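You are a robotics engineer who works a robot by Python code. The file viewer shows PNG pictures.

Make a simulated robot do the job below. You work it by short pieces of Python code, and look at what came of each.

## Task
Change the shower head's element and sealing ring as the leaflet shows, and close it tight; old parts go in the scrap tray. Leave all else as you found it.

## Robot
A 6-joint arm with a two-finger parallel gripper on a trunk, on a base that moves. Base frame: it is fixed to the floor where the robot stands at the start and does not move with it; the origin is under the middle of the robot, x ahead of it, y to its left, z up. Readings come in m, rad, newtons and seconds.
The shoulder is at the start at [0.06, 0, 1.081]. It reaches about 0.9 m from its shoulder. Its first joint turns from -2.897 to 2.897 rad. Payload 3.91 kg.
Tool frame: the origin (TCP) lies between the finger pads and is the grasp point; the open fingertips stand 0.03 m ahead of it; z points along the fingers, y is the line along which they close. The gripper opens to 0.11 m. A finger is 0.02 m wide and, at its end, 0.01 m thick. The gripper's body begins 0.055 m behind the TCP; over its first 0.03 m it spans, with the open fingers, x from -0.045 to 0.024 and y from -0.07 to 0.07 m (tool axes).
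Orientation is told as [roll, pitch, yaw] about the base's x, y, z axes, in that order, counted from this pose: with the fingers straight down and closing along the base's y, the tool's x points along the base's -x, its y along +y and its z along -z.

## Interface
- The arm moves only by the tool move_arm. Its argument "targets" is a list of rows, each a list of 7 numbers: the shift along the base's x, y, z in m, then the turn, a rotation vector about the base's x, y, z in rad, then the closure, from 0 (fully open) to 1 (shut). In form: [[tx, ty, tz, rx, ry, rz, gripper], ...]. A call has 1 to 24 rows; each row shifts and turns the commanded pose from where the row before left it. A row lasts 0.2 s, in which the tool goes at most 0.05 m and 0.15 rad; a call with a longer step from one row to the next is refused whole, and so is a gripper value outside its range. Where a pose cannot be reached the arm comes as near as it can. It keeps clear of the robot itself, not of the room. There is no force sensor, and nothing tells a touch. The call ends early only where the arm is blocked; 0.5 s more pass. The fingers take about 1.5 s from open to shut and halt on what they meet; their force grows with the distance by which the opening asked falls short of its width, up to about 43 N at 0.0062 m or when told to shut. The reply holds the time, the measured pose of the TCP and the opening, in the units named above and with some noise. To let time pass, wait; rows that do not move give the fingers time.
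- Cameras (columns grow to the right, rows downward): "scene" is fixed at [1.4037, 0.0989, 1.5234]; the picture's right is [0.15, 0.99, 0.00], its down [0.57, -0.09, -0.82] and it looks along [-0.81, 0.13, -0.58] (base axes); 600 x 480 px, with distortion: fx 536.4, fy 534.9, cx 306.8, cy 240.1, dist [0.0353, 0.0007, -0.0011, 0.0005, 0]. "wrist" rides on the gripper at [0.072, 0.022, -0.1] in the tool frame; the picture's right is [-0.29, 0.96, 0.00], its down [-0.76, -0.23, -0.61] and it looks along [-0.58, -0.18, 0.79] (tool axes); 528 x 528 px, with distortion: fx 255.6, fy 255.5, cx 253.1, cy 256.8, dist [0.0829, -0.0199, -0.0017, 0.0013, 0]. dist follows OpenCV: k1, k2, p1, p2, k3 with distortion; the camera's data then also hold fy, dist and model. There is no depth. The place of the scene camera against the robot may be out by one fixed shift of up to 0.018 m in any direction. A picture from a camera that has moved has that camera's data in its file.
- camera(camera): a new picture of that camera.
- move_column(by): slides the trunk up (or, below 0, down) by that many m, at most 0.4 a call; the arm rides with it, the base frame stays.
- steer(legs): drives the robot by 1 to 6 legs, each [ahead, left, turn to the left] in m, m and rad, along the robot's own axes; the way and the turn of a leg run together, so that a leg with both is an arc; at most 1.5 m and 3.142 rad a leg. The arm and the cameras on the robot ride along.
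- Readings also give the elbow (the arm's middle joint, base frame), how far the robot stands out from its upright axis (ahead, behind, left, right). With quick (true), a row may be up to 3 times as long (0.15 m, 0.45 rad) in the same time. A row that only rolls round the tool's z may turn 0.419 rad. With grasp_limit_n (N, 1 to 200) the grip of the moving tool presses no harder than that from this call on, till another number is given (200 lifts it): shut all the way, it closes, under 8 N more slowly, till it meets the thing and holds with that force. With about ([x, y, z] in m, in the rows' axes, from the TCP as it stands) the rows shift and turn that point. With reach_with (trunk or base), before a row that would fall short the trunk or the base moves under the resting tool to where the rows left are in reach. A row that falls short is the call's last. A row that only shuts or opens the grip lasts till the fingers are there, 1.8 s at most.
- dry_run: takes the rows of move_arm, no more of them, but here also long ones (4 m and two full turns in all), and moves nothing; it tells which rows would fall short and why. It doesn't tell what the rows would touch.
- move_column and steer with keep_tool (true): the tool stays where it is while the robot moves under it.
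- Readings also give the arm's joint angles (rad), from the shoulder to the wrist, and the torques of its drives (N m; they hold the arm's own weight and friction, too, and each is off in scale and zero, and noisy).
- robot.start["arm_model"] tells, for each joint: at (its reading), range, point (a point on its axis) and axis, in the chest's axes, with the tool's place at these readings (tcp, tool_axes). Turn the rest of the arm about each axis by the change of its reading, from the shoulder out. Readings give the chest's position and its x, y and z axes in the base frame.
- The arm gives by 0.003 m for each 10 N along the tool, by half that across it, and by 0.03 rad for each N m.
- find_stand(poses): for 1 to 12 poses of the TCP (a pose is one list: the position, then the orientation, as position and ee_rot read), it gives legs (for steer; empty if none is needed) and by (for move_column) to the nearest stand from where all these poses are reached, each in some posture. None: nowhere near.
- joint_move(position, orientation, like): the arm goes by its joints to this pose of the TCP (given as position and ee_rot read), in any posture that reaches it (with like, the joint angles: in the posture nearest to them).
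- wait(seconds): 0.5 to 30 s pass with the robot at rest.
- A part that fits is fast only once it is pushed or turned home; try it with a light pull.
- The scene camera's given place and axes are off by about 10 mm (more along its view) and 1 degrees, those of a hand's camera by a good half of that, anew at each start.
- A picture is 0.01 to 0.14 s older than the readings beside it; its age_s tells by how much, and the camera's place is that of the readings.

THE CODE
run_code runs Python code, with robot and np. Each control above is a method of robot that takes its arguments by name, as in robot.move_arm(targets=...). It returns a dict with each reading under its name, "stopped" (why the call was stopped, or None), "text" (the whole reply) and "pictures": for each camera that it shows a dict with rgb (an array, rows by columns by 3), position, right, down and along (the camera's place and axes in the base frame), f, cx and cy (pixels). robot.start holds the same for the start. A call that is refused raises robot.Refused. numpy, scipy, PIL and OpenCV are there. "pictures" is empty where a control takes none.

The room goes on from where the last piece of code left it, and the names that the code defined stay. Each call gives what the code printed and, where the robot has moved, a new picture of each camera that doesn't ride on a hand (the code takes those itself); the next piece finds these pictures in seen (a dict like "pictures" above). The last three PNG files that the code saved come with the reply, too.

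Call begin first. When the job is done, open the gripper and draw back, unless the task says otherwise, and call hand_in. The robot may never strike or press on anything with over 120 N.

Request:
begin()

```text
The code runs in /workdir/runs/start0.
clock: 0.0
position: [0.4196, -0.1889, 1.1562]
ee_rot: [0.0, 0.0, 0.0]
gripper_width: 0.1098
joint angles: [0.483, 0.297, 0.0, 1.412, 0.0, 1.433, -0.483]
joint torques: [-0.04, -10.57, 0.23, -7.56, 0.03, 0.02, -0.1]
elbow: [0.1275, -0.0375, 1.4386]
trunk travel left (down, up): [-0.521, 0.069]
robot x, y, heading: [-0.0006, 0.0009, 0.002]
stands out: [0.473, 0.296, 0.296, 0.296]
chest position: [0.001, -0.0, 1.0813]
chest axes: [[1.0, 0.0, -0.0004], [0.0, 1.0, -0.0001], [0.0004, 0.0001, 1.0]]
at 0 s; pictures: scene
```

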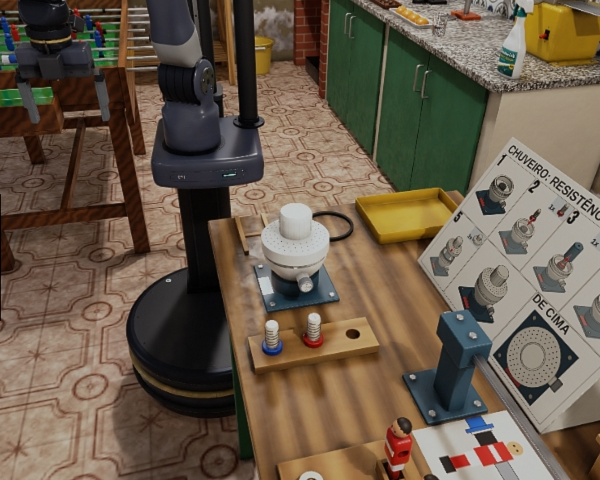

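```python
import os, json
from PIL import Image
print(robot.start.keys())
for k,v in robot.start.items():
    if k not in('pictures',): print(k, v)
for k,p in robot.start['pictures'].items():
    print(k,{a:b for a,b in p.items() if a!='rgb'})
r=robot.camera(camera='wrist')
print(r['text'])
p=r['pictures']['wrist']
print({a:b for a,b in p.items() if a!='rgb'})
Image.fromarray(p['rgb']).resize((1056,1056),Image.LANCZOS).save('w.png')
s=robot.start['pictures']['scene']
Image.fromarray(s['rgb']).resize((1500,1200),Image.LANCZOS).save('s.png')
print(os.listdir('.'))
```

```text
dict_keys(['stopped', 'text', 'clock', 'position', 'ee_rot', 'gripper_width', 'joint angles', 'joint torques', 'elbow', 'trunk travel left (down, up)', 'robot x, y, heading', 'stands out', 'chest position', 'chest axes', 'pictures', 'arm_model'])
stopped None
text clock: 0.0
position: [0.4196, -0.1889, 1.1562]
ee_rot: [0.0, 0.0, 0.0]
gripper_width: 0.1098
joint angles: [0.483, 0.297, 0.0, 1.412, 0.0, 1.433, -0.483]
joint torques: [-0.04, -10.57, 0.23, -7.56, 0.03, 0.02, -0.1]
elbow: [0.1275, -0.0375, 1.4386]
trunk travel left (down, up): [-0.521, 0.069]
robot x, y, heading: [-0.0006, 0.0009, 0.002]
stands out: [0.473, 0.296, 0.296, 0.296]
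chest position: [0.001, -0.0, 1.0813]
chest axes: [[1.0, 0.0, -0.0004], [0.0, 1.0, -0.0001], [0.0004, 0.0001, 1.0]]
clock 0.0
position [0.4196, -0.1889, 1.1562]
ee_rot [0.0, 0.0, 0.0]
gripper_width 0.1098
joint angles [0.483, 0.297, 0.0, 1.412, 0.0, 1.433, -0.483]
joint torques [-0.04, -10.57, 0.23, -7.56, 0.03, 0.02, -0.1]
elbow [0.1275, -0.0375, 1.4386]
trunk travel left (down, up) [-0.521, 0.069]
robot x, y, heading [-0.0006, 0.0009, 0.002]
stands out [0.473, 0.296, 0.296, 0.296]
chest position [0.001, -0.0, 1.0813]
chest axes [[1.0, 0.0, -0.0004], [0.0, 1.0, -0.0001], [0.0004, 0.0001, 1.0]]
arm_model {'at': [0.48293, 0.29706, 0.0, 1.41232, -0.00017, 1.43222, -0.48293], 'range': [[-2.86234, 2.86234], [-1.46608, 2.05949], [0.0, 0.0], [0.03491, 2.6529], [-2.86234, 2.86234], [-2.00713, 2.00713], [-3.00197, 3.00197]], 'point': [[0.0596, -0.0001, -0.1654], [0.0595, -0.0001, 0.0002], [0.0878, -0.0149, 0.1046], [0.1283, -0.0363, 0.3571], [0.219, -0.0838, 0.3125], [0.4194, -0.1889, 0.2811], [0.4195, -0.1889, 0.2111]], 'axis': [[0.0004, 0.0001, -1.0], [0.4643, 0.8857, 0.0003], [0.0, 0.0, 0.0], [0.4643, 0.8857, 0.0003], [0.8772, -0.4599, -0.1377], [0.4643, 0.8857, 0.0002], [0.0004, 0.0, -1.0]], 'slides': [False, False, False, False, False, False, False], 'tcp': [0.4195, -0.1889, 0.0761], 'tool_axes': [[-1.0, -0.0001, -0.0004], [-0.0001, 1.0, 0.0], [0.0004, 0.0, -1.0]]}
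scene {'position': array([1.4037, 0.0989, 1.5234]), 'right': array([0.1543, 0.988 , 0.    ]), 'down': array([ 0.5716, -0.0892, -0.8156]), 'along': array([-0.8059,  0.1258, -0.5786]), 'f': 536.4, 'cx': 306.8, 'cy': 240.1, 'fy': 534.9, 'dist': array([ 0.0353,  0.0007, -0.0011,  0.0005,  0.    ]), 'model': 'radial', 'age_s': 0.101}
wrist {'position': array([ 0.3488, -0.1664,  1.2554]), 'right': array([2.894e-01, 9.572e-01, 5.000e-04]), 'down': array([ 0.7599, -0.2301,  0.6079]), 'along': array([ 0.582 , -0.1755, -0.794 ]), 'f': 255.6, 'cx': 253.1, 'cy': 256.8, 'fy': 255.5, 'dist': array([ 0.0829, -0.0199, -0.0017,  0.0013,  0.    ]), 'model': 'radial', 'age_s': 0.033}
taken
{'position': array([ 0.3488, -0.1664,  1.2554]), 'right': array([2.894e-01, 9.572e-01, 5.000e-04]), 'down': array([ 0.7599, -0.2301,  0.6079]), 'along': array([ 0.582 , -0.1755, -0.794 ]), 'f': 255.6, 'cx': 253.1, 'cy': 256.8, 'fy': 255.5, 'dist': array([ 0.0829, -0.0199, -0.0017,  0.0013,  0.    ]), 'model': 'radial', 'age_s': 0.033}
['now.json', '.link', '.new', '.mark', 's.png', 'w.png', '.shown', 'printed.txt', 'pics']
at 0 s; pictures: w.png, s.png
```

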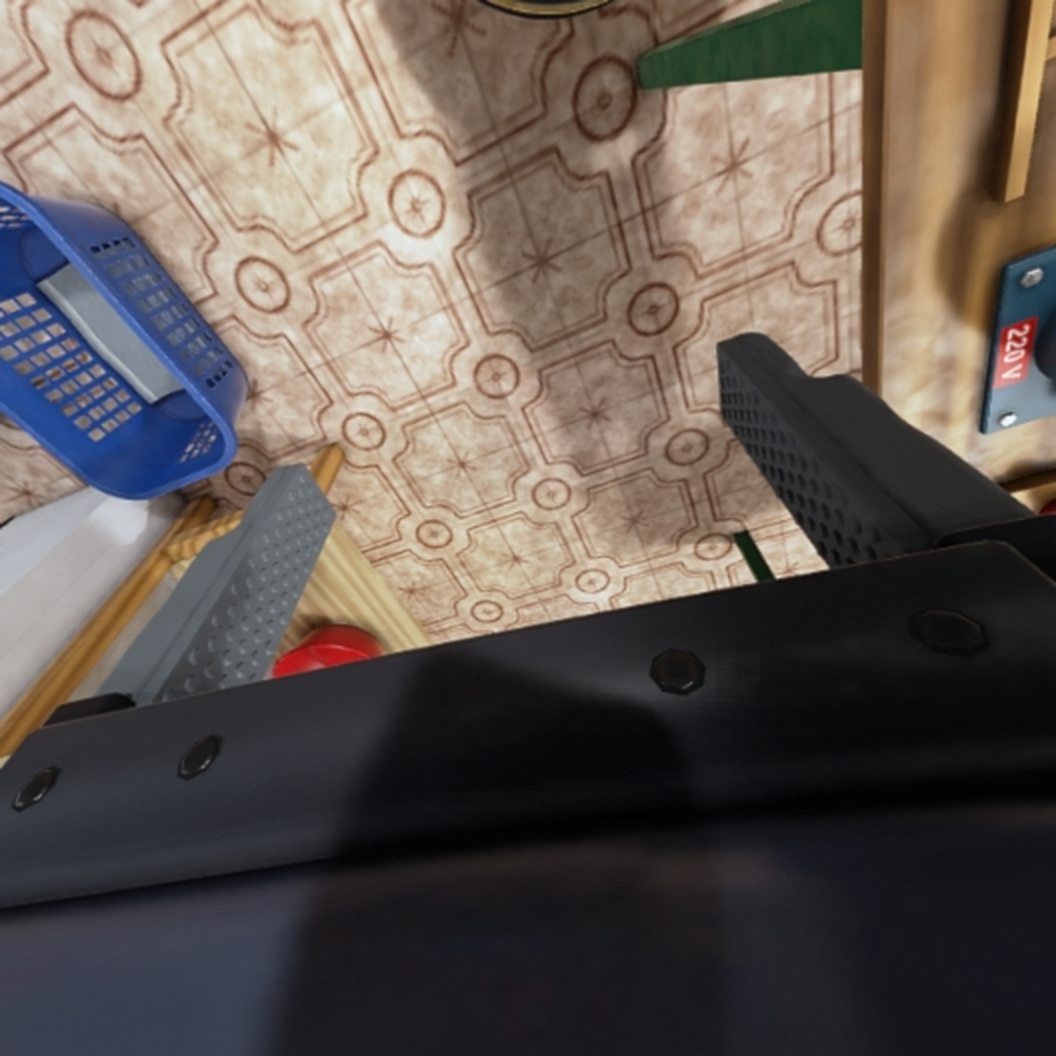

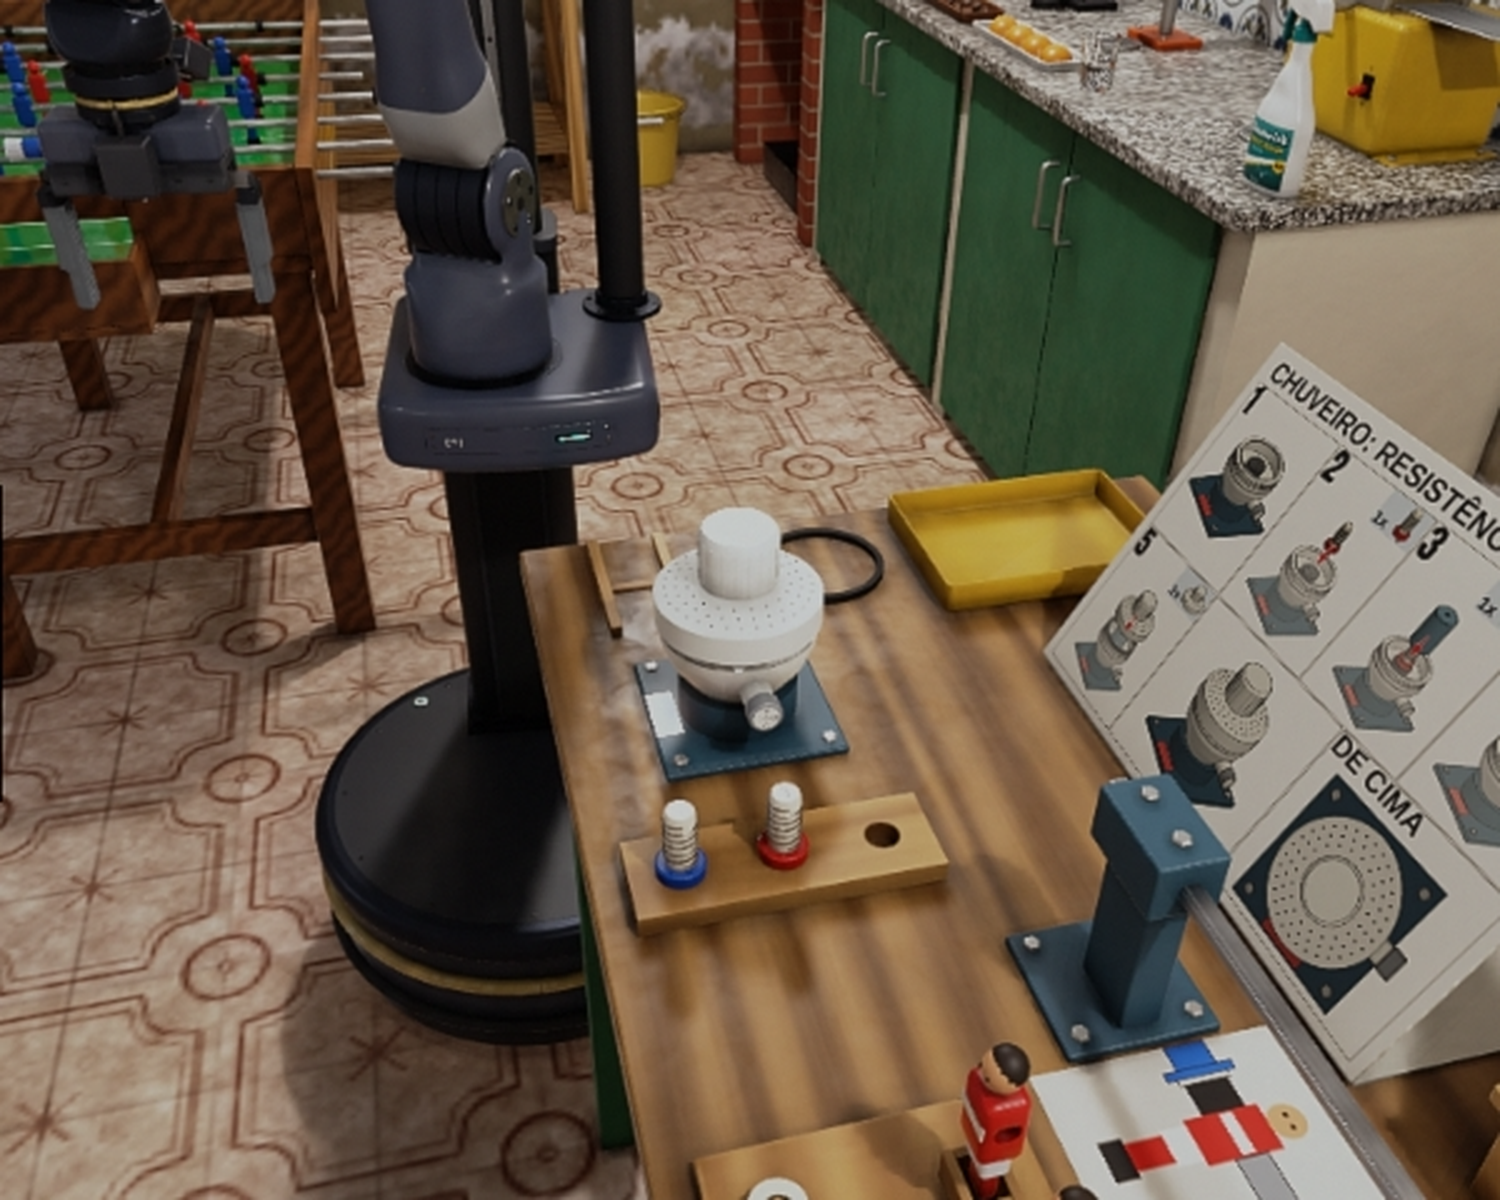

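```python
import cv2
from scipy.spatial.transform import Rotation as Rot
np.set_printoptions(precision=4,suppress=True)
def K_of(p): return np.array([[p['f'],0,p['cx']],[0,p.get('fy',p['f']),p['cy']],[0,0,1.]])
def Rc(p): return np.array([p['right'],p['down'],p['along']],float)
def ray(p,u,v):
    x=cv2.undistortPoints(np.array([[[u,v]]],float),K_of(p),np.array(p['dist'],float))[0,0]
    d=Rc(p).T@np.array([x[0],x[1],1.]); return np.array(p['position'],float),d/np.linalg.norm(d)
def onz(p,u,v,z):
    o,d=ray(p,u,v); return o+d*(z-o[2])/d[2]
def proj(p,X):
    X=np.atleast_2d(np.array(X,float)); Y=(X-np.array(p['position']))@Rc(p).T
    uv,_=cv2.projectPoints(Y,np.zeros(3),np.zeros(3),K_of(p),np.array(p['dist'],float)); return uv[:,0]
def tri(obs):
    A=np.zeros((3,3));b=np.zeros(3)
    rs=[ray(*o) for o in obs]
    for o,d in rs:
        M=np.eye(3)-np.outer(d,d);A+=M;b+=M@o
    X=np.linalg.solve(A,b)
    return X,[float(np.linalg.norm(np.cross(X-o,d))) for o,d in rs]
S0=robot.start['pictures']['scene']; W0=p
# plate bolts
print(tri([(S0,651/2.5,666/2.5),(W0,1031/2,277/2)]))
print(tri([(S0,681/2.5,761/2.5),(W0,1008/2,419/2)]))
```

```text
(array([0.549 , 0.1422, 0.8592]), [0.005610654365843799, 0.005610654365843965])
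(array([0.6651, 0.1556, 0.8594]), [0.006763298230500503, 0.006763298230500651])
at 0 s; pictures: none, as the robot has not moved
```

```python
for n,(u,v,z) in dict(tabcorner=(522,552,.853),tabedge=(640,1190,.853),ring=(830,565,.857),tray1=(890,497,.875),tray2=(1105,470,.875),tray3=(950,607,.875),leafL=(1045,655,.853),leafR=(1350,1085,.853),blue=(680,870,.88),red=(785,850,.88),hole=(882,834,.875),b3=(829,736,.86),stick1=(592,546,.86),stick2=(617,633,.86),post=(1120,1000,.86),knobtop=(740,525,1.0),knobtop2=(740,525,.98)).items():
    print(n,onz(S0,u/2.5,v/2.5,z))
Image.fromarray(S0['rgb'][130:480,400:600]).resize((1000,1750),Image.LANCZOS).save('s.png')
Image.fromarray(S0['rgb'][170:400,190:420]).resize((1150,1150),Image.LANCZOS).save('s2.png')
```

```text
tabcorner [0.3605 0.0363 0.853 ]
tabedge [0.9958 0.0943 0.853 ]
ring [0.4304 0.3077 0.857 ]
tray1 [0.3527 0.3796 0.875 ]
tray2 [0.3358 0.5957 0.875 ]
tray3 [0.5336 0.3883 0.875 ]
leafL [0.5815 0.4567 0.853 ]
leafR [0.9926 0.4979 0.853 ]
blue [0.7969 0.1368 0.88  ]
red [0.79   0.2066 0.88  ]
hole [0.7807 0.2741 0.875 ]
b3 [0.6607 0.2618 0.86  ]
stick1 [0.3711 0.0996 0.86  ]
stick2 [0.5069 0.1134 0.86  ]
post [0.9228 0.388  0.86  ]
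knobtop [0.5773 0.2079 1.    ]
knobtop2 [0.5457 0.2121 0.98  ]
at 0 s; pictures: s.png, s2.png
```

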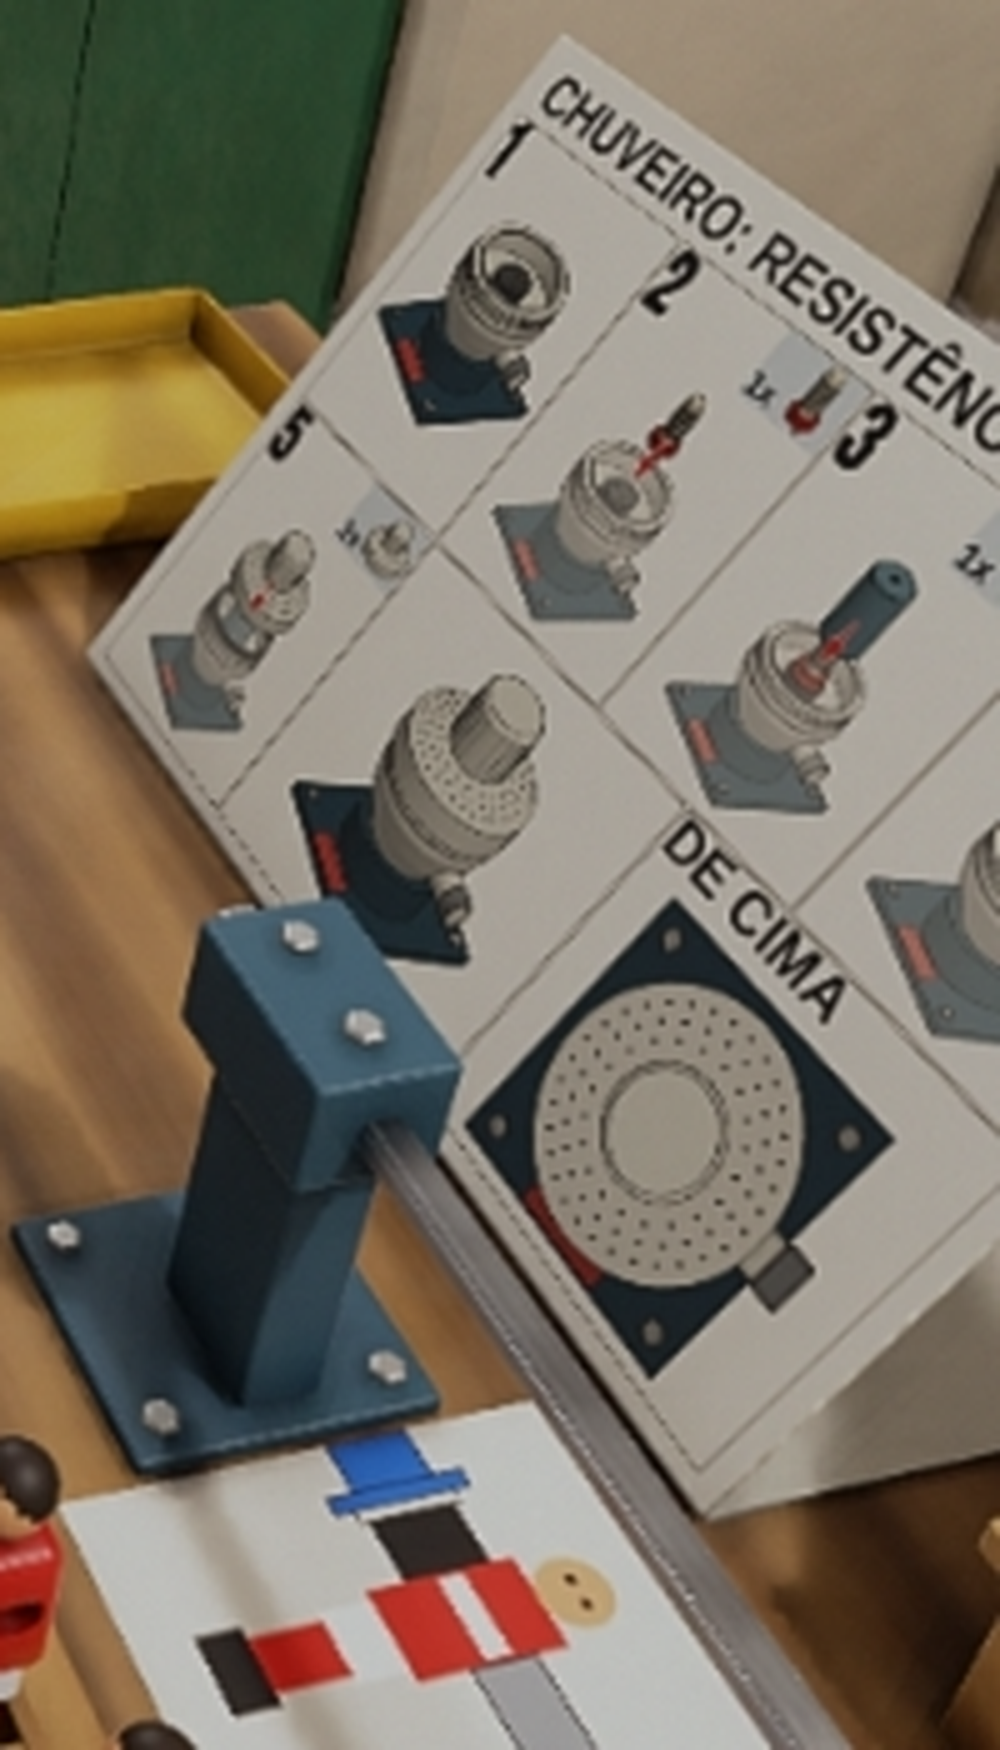

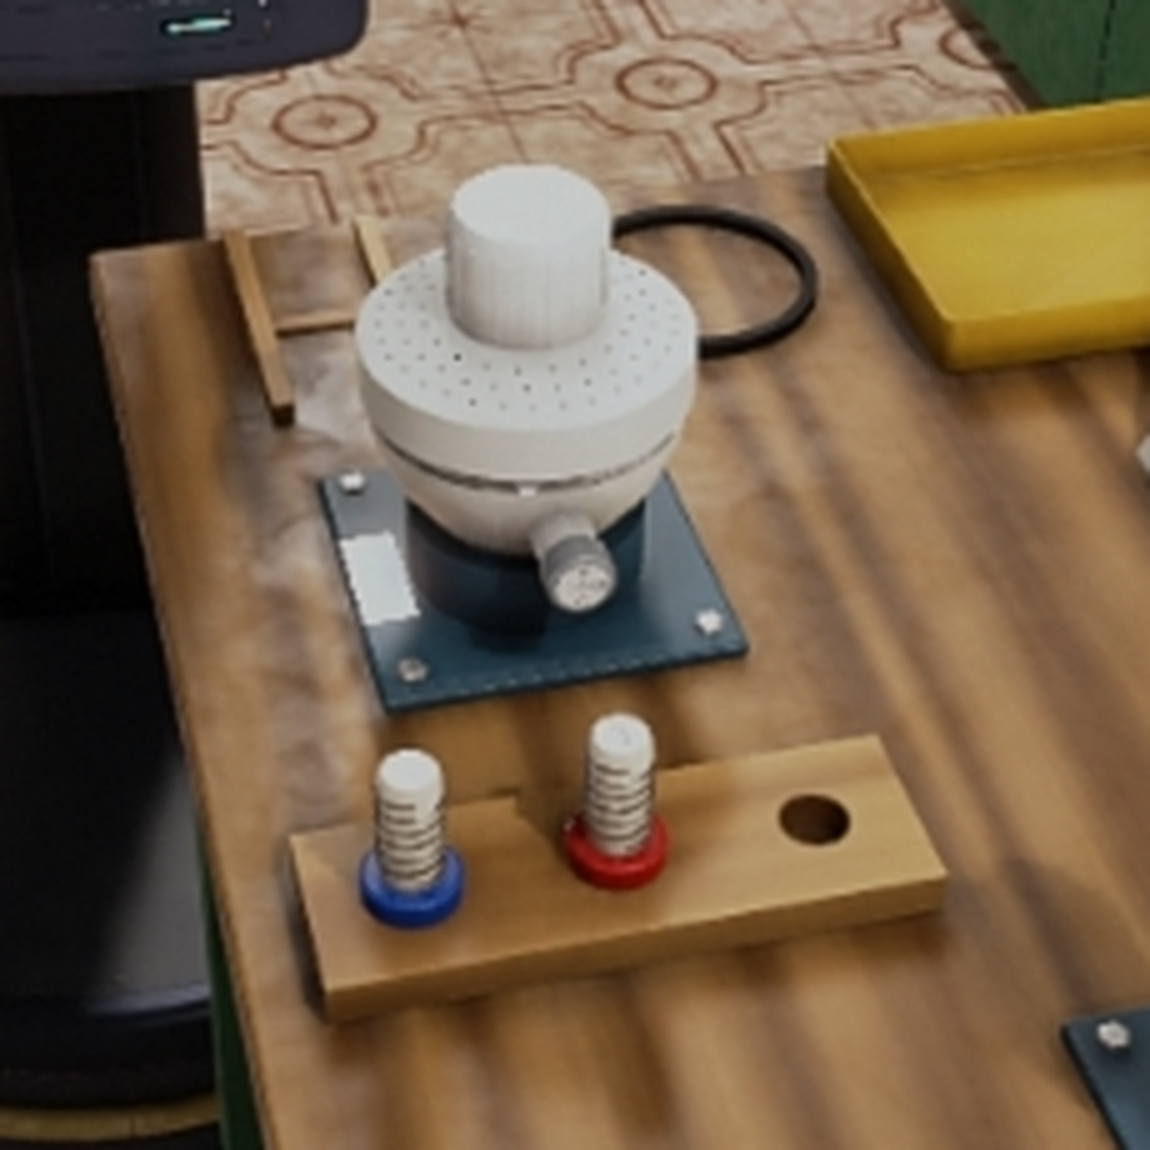

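```python
R0=np.diag([-1.,1,-1])
def Rof(e): return Rot.from_euler('xyz',e).as_matrix()@R0
def eof(R): return Rot.from_matrix(R@R0.T).as_euler('xyz')
st={'r':robot.start,'g':0.0}
def upd(r):
    if 'position' in r: st['r']=r
    return r
def pos(): return np.array(st['r']['position'],float)
def rot(): return Rof(st['r']['ee_rot'])
def show(r=None):
    r=r or st['r']
    print('t',r['clock'],'pos',r['position'],'rot',r['ee_rot'],'w',r['gripper_width'],'q',r['joint angles'],'tq',r['joint torques'],'stop',r['stopped'])
def rows_to(P,R,g,p0=None,Rs=None,step=0.04,astep=0.13,nmin=1):
    p0=pos() if p0 is None else p0; Rs=rot() if Rs is None else Rs
    d=np.array(P)-p0; rv=Rot.from_matrix(R@Rs.T).as_rotvec()
    n=max(nmin,int(np.ceil(np.linalg.norm(d)/step)),int(np.ceil(np.linalg.norm(rv)/astep)))
    return [list(map(float,np.r_[d/n,rv/n,g])) for i in range(n)]
def run(rows,**k):
    for i in range(0,len(rows),24):
        r=upd(robot.move_arm(targets=rows[i:i+24],**k))
        if r['stopped']: print('STOPPED',r['stopped']); break
    return r
def goto(P,R=None,g=None,step=0.04,astep=0.13,**k):
    R=rot() if R is None else R
    if g is not None: st['g']=g
    return run(rows_to(P,R,st['g'],step=step,astep=astep),**k)
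pics={}
def snap(name,cam='wrist',scale=2,save=True,rot180=False):
    r=robot.camera(camera=cam); p=r['pictures'][cam]; p['tcp']=pos(); p['R']=rot(); pics[name]=p
    if save:
        im=Image.fromarray(p['rgb']); im=im.resize((im.width*scale,im.height*scale),Image.LANCZOS)
        if rot180: im=im.rotate(180)
        im.save(name+'.png')
    return p
def crop(p,box,s,name):
    im=Image.fromarray(p['rgb']).crop(box); im.resize((im.width*s,im.height*s),Image.BICUBIC).save(name+'.png')
print(onz(W0,120,200,0.2),onz(W0,120,200,0.0),onz(W0,170,225,0.0),onz(W0,170,320,0.0),onz(W0,322,38,0),onz(W0,370,267,0))
Rt=Rof([0,0,1.2])
rows=rows_to([0.55,0.15,1.22],Rt,0)
print(robot.dry_run(targets=rows)['text'])
```

```text
[ 0.6563 -0.8653  0.2   ] [ 0.7146 -0.9977  0.    ] [ 0.9197 -0.8247  0.    ] [ 1.6619 -1.2164  0.    ] [0.3866 0.0828 0.    ] [1.5592 0.2341 0.    ]
every row is in reach
at 0 s; pictures: scene
```

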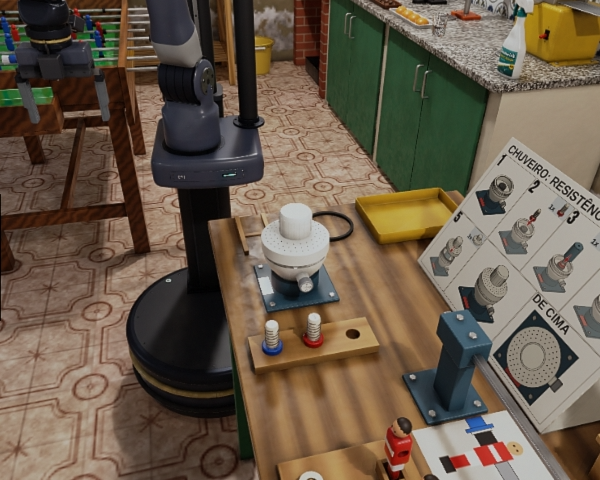

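```python
r=goto([0.55,0.15,1.22],Rt,0); show()
p=snap('o1',rot180=True)
```

```text
t 3.1 pos [0.5505, 0.1485, 1.2234] rot [0.0, -0.001, 1.199] w 0.1098 q [-0.291, 0.581, 0.0, 0.824, 0.002, 1.735, -0.906] tq [0.24, -15.54, 0.31, -7.83, 0.07, 0.07, -0.15] stop None
at 3 s; pictures: scene, o1.png
```

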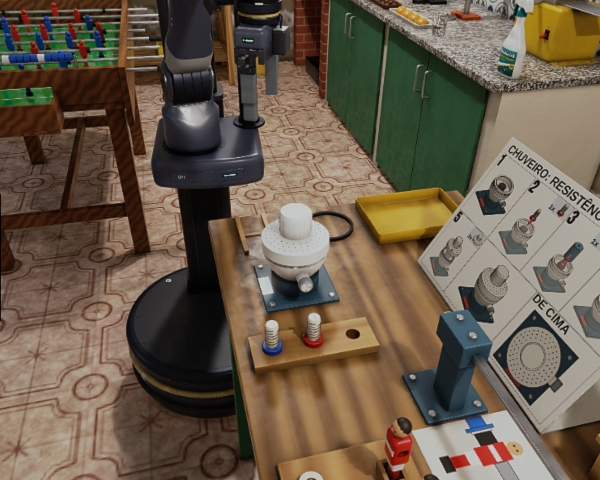

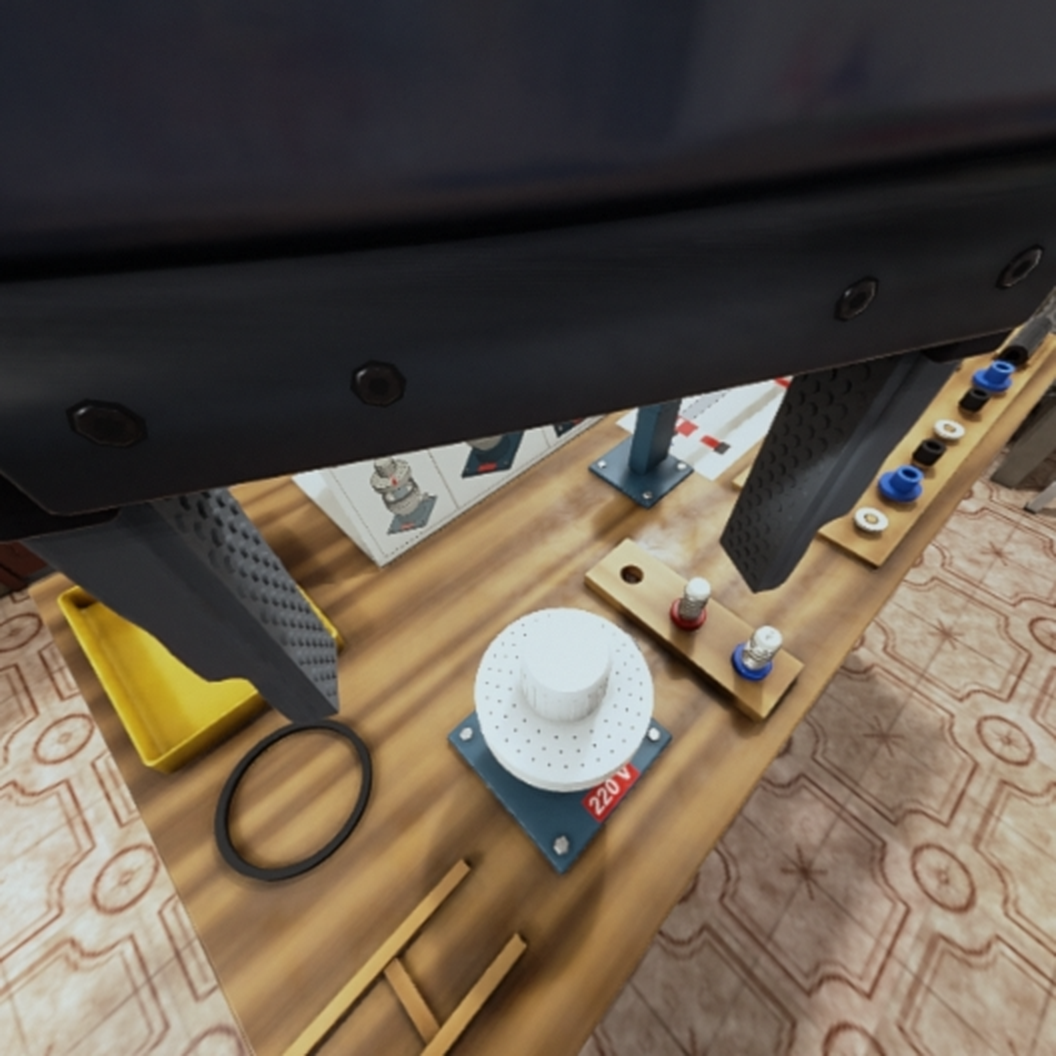

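```python
Rt=Rof([0,-0.65,1.72])
print(Rt)
rows=rows_to([0.70,0.36,1.21],Rt,0)
print(robot.dry_run(targets=rows)['text'])
```

```text
[[ 0.1183 -0.9889 -0.09  ]
 [-0.7872 -0.1487  0.5985]
 [-0.6052 -0.     -0.7961]]
would fall short: row 5, 6, 7 (row 5: joint 3 at its end (1 is at the shoulder); short by 0.022 m and 0.07 rad; no clear posture reaches the last pose from here; it does with the base 0.2 m ahead and 0.0 to the left; with reach_with the robot looks for a place from which the rows are in reach)
at 3 s; pictures: scene
```

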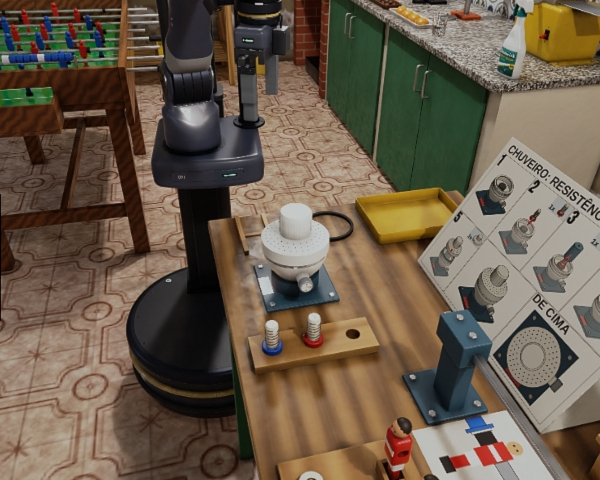

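```python
print(onz(S0,355/2.5,628/2.5,0),onz(S0,20/2.5,675/2.5,0),onz(S0,615/2.5,1145/2.5,0))
r=goto([0.40,-0.12,1.22],Rof([0,0,-0.6]),0); show()
p=snap('f1',save=False)
im=cv2.resize(p['rgb'],None,fx=2,fy=2,interpolation=cv2.INTER_CUBIC).copy()
for c in [(0.52,-0.27),(0.1,-0.32)]:
    th=np.linspace(0,2*np.pi,80)
    for z in (0,0.25):
        for u,v in proj(p,np.c_[c[0]+.3*np.cos(th),c[1]+.3*np.sin(th),0*th+z]):
            if abs(u)<2000 and abs(v)<2000: cv2.circle(im,(int(2*u),int(2*v)),2,(0,255,0),-1)
Image.fromarray(im).rotate(180).save('f1.png')
```

```text
[-0.7483 -0.3583  0.    ] [-0.6939 -0.9365  0.    ] [0.4126 0.0623 0.    ]
t 7.0 pos [0.4023, -0.1186, 1.2173] rot [0.001, 0.002, -0.597] w 0.1098 q [0.335, 0.154, 0.0, 1.396, 0.002, 1.593, 0.262] tq [0.14, -8.11, 0.2, -7.63, 0.02, -0.03, -0.13] stop None
at 7 s; pictures: scene, f1.png
```

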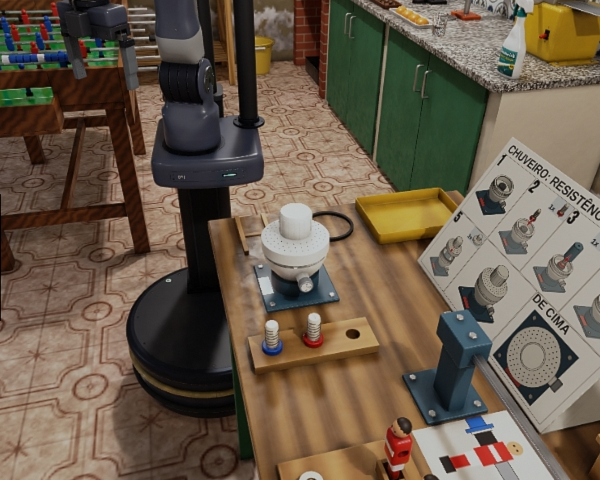

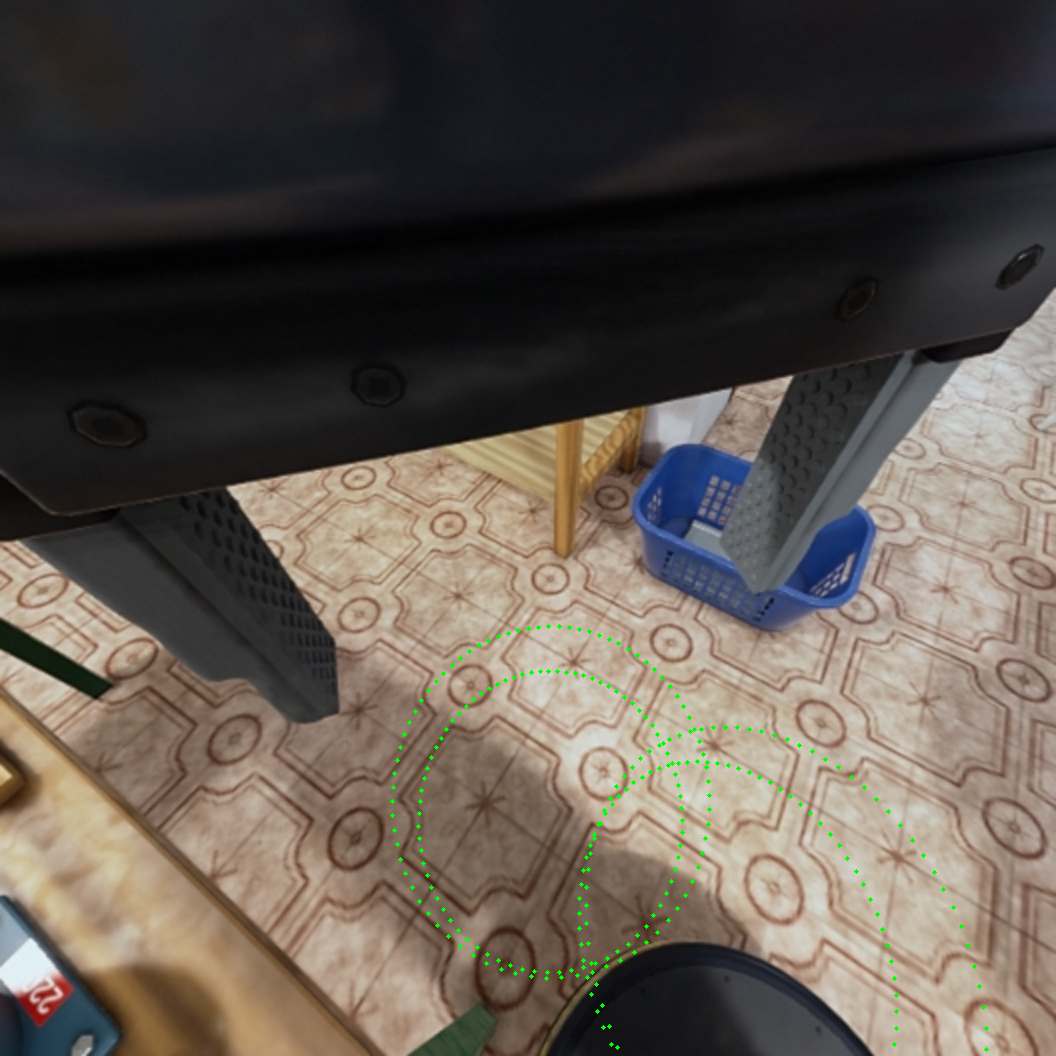

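```python
r=goto([0.40,0.0,1.24],Rof([0,0,0]),0); show()
r=upd(robot.steer(legs=[[0.03,-0.32,0],[0.49,0,0],[0,0,1.66]])); print(r['text'])
```

```text
t 8.5 pos [0.3981, -0.0024, 1.2429] rot [0.001, -0.005, 0.001] w 0.1098 q [0.007, 0.082, 0.0, 1.396, 0.0, 1.66, -0.005] tq [0.62, -7.39, 0.26, -8.1, 0.1, 0.1, -0.08] stop None
clock: 17.0
position: [0.4666, 0.0772, 1.2433]
ee_rot: [-0.002, -0.003, 1.689]
gripper_width: 0.1098
joint angles: [0.005, 0.082, 0.0, 1.398, -0.002, 1.66, -0.005]
joint torques: [0.34, -7.24, 0.32, -7.8, 0.09, 0.03, -0.13]
elbow: [0.503, -0.2602, 1.4473]
trunk travel left (down, up): [-0.521, 0.069]
robot x, y, heading: [0.5106, -0.3164, 1.689]
stands out: [0.443, 0.296, 0.296, 0.296]
chest position: [0.5114, -0.3188, 1.0811]
chest axes: [[-0.1162, 0.9932, -0.0002], [-0.9932, -0.1162, -0.0005], [-0.0005, 0.0002, 1.0]]
at 17 s; pictures: scene
```

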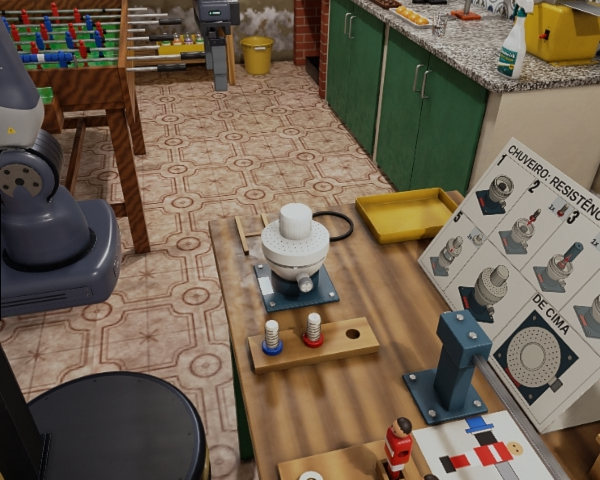

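```python
r=upd(robot.steer(legs=[[0.075,-0.05,0]])); print(r['robot x, y, heading'],r['stopped'])
Rt=Rof([0,-0.65,1.72])
rows=rows_to([0.76,0.38,1.19],Rt,0)
d=robot.dry_run(targets=rows)['text']; print(d)
if d.startswith('every'):
    run(rows); show(); p=snap('l1',rot180=True)
```

```text
[0.5534, -0.2394, 1.69] None
every row is in reach
t 21.4 pos [0.7607, 0.3801, 1.1919] rot [0.001, -0.649, 1.716] w 0.1098 q [0.609, 0.536, 0.0, 1.107, 0.443, 0.998, -0.787] tq [-0.36, -15.59, 0.31, -7.97, 0.36, -0.51, -0.09] stop None
at 21 s; pictures: scene, l1.png
```

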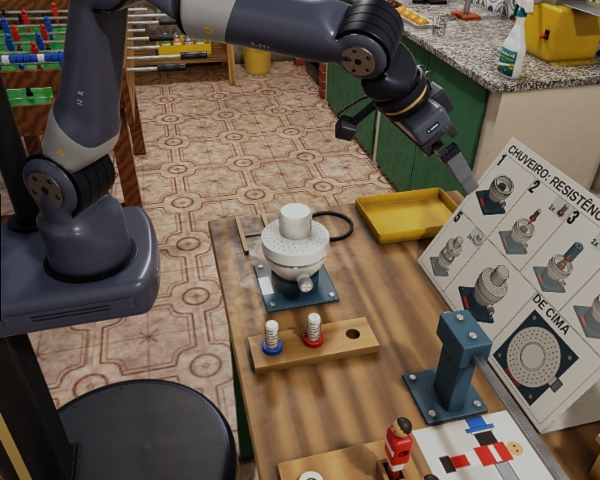

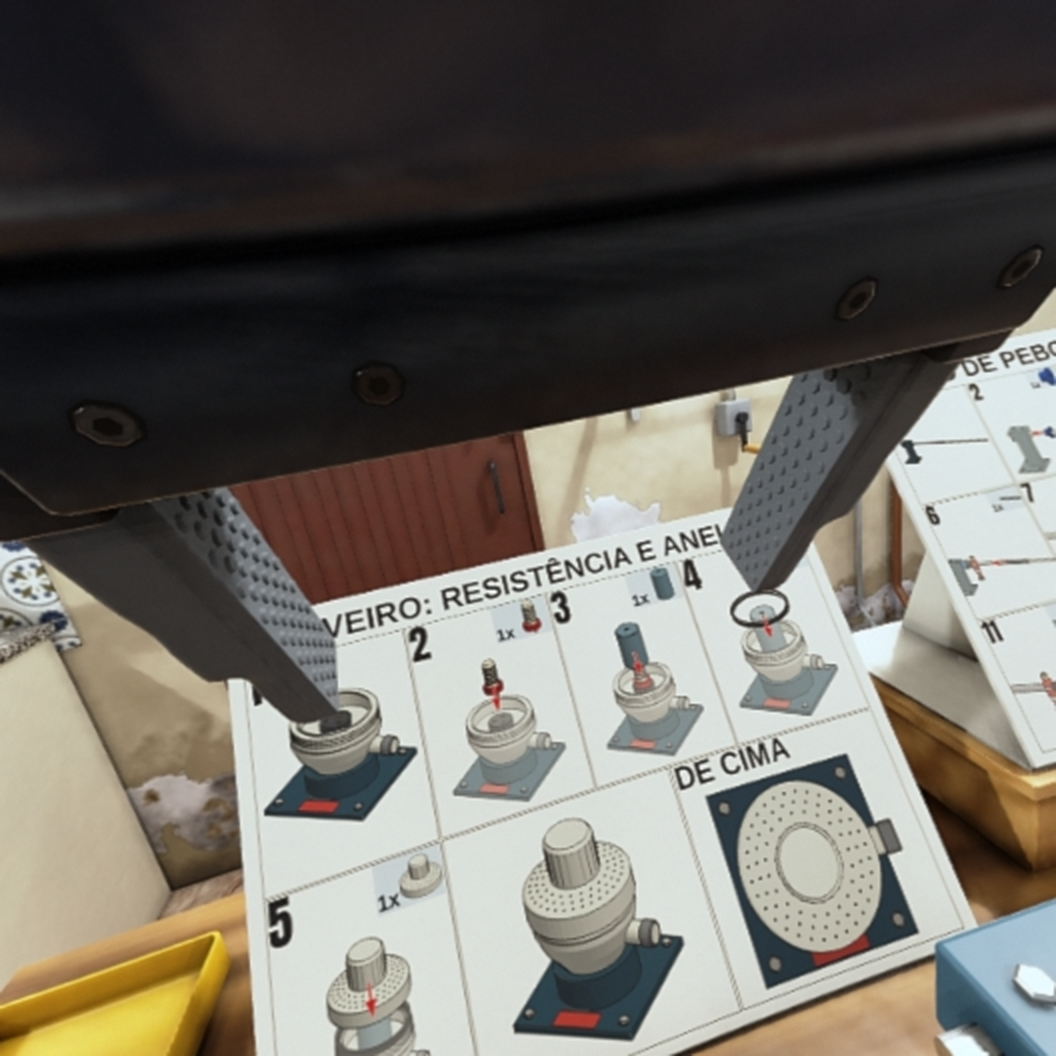

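```python
def r180(u,v,s=2): return (527-(u+.5)/s+.5,527-(v+.5)/s+.5)
def sc(u,v,s=2.5): return ((u+.5)/s-.5,(v+.5)/s-.5)
L=pics['l1']
print(tri([(S0,*sc(1335,466)),(L,*r180(420,645))]))
print(tri([(S0,*sc(1432,542)),(L,*r180(561,607))]))
print(tri([(S0,*sc(1145,541)),(L,*r180(280,922))]))
print(tri([(S0,*sc(1446,896)),(L,*r180(848,755))]))
print(tri([(S0,*sc(1150,793)),(L,*r180(945,1045))]), tri([(S0,*sc(1182,839)),(L,*r180(1035,982))]))
```

```text
(array([0.6616, 0.61  , 1.0639]), [0.002276580481016086, 0.0022765804810161517])
(array([0.7685, 0.6162, 1.0686]), [0.001976113670307279, 0.0019761136703077063])
(array([0.5556, 0.5356, 0.9384]), [0.00185797736553717, 0.0018579773655372953])
(array([0.944 , 0.5561, 0.947 ]), [0.00017376314320080577, 0.00017376314320076945])
(array([0.8703, 0.3998, 0.9744]), [0.00860552170417188, 0.008605521704172071]) (array([0.9123, 0.4044, 0.9804]), [0.0045210668033094465, 0.004521066803309412])
at 21 s; pictures: none, as the robot has not moved
```

```python
Rt=Rof([0,-0.72,1.80])
rows=rows_to([0.79,0.50,1.135],Rt,0)
d=robot.dry_run(targets=rows)['text']; print(d)
if d.startswith('every'):
    run(rows); show(); p=snap('l2',save=False)
    Image.fromarray(p['rgb'][0:300]).rotate(180).resize((528*3,900),Image.LANCZOS).save('l2.png')
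```

```text
every row is in reach
t 23.3 pos [0.7934, 0.5011, 1.1319] rot [0.001, -0.721, 1.802] w 0.1098 q [0.588, 0.939, 0.0, 0.641, 0.52, 1.035, -0.852] tq [0.26, -20.36, 0.29, -8.46, 0.48, -0.37, -0.09] stop None
at 23 s; pictures: scene, l2.png
```

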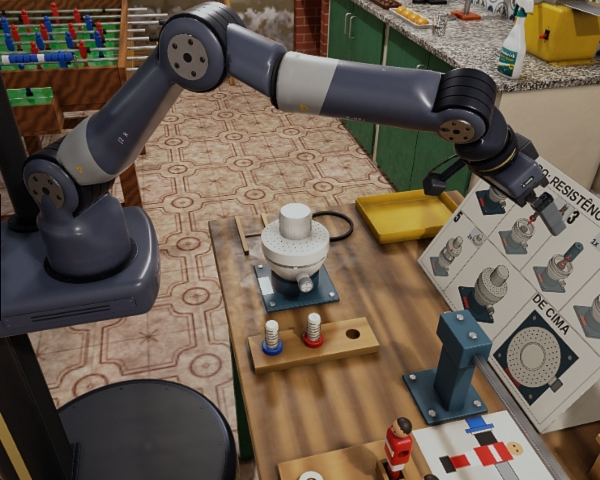

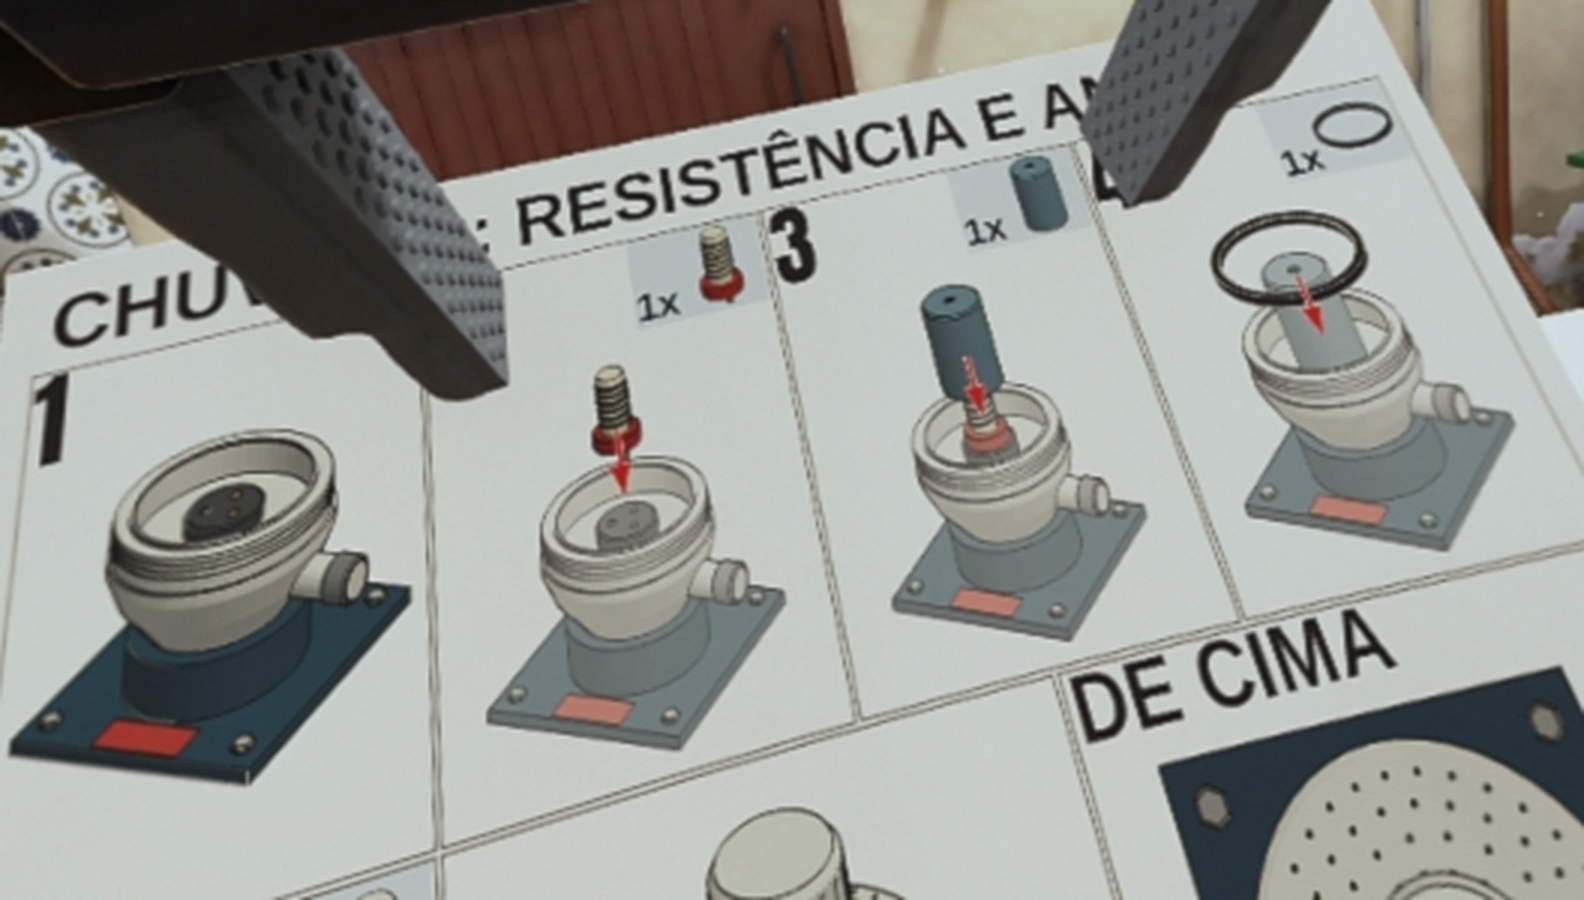

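```python
im=Image.fromarray(pics['l2']['rgb'][0:300]).rotate(180)
a=im.crop((20,125,140,225)).resize((960,800),Image.BICUBIC); b=im.crop((170,65,290,205)).resize((686,800),Image.BICUBIC)
c=Image.new('RGB',(1646,800)); c.paste(a,(0,0)); c.paste(b,(960,0)); c.save('lz.png')
goto([0.70,0.42,1.15],Rof([0,-0.6,1.75]))
Rt=Rof([0,-0.50,1.85])
goto([0.62,0.46,1.07],Rt); show(); p=snap('l3',save=False)
Image.fromarray(p['rgb'][0:300]).rotate(180).resize((528*3,900),Image.LANCZOS).save('l3.png')
```

```text
t 25.8 pos [0.6235, 0.4625, 1.0658] rot [-0.005, -0.493, 1.854] w 0.1098 q [0.307, 0.789, 0.0, 1.028, 0.276, 0.894, -0.597] tq [0.44, -18.48, 0.2, -7.53, 0.33, -0.47, -0.16] stop None
at 26 s; pictures: scene, lz.png, l3.png
```

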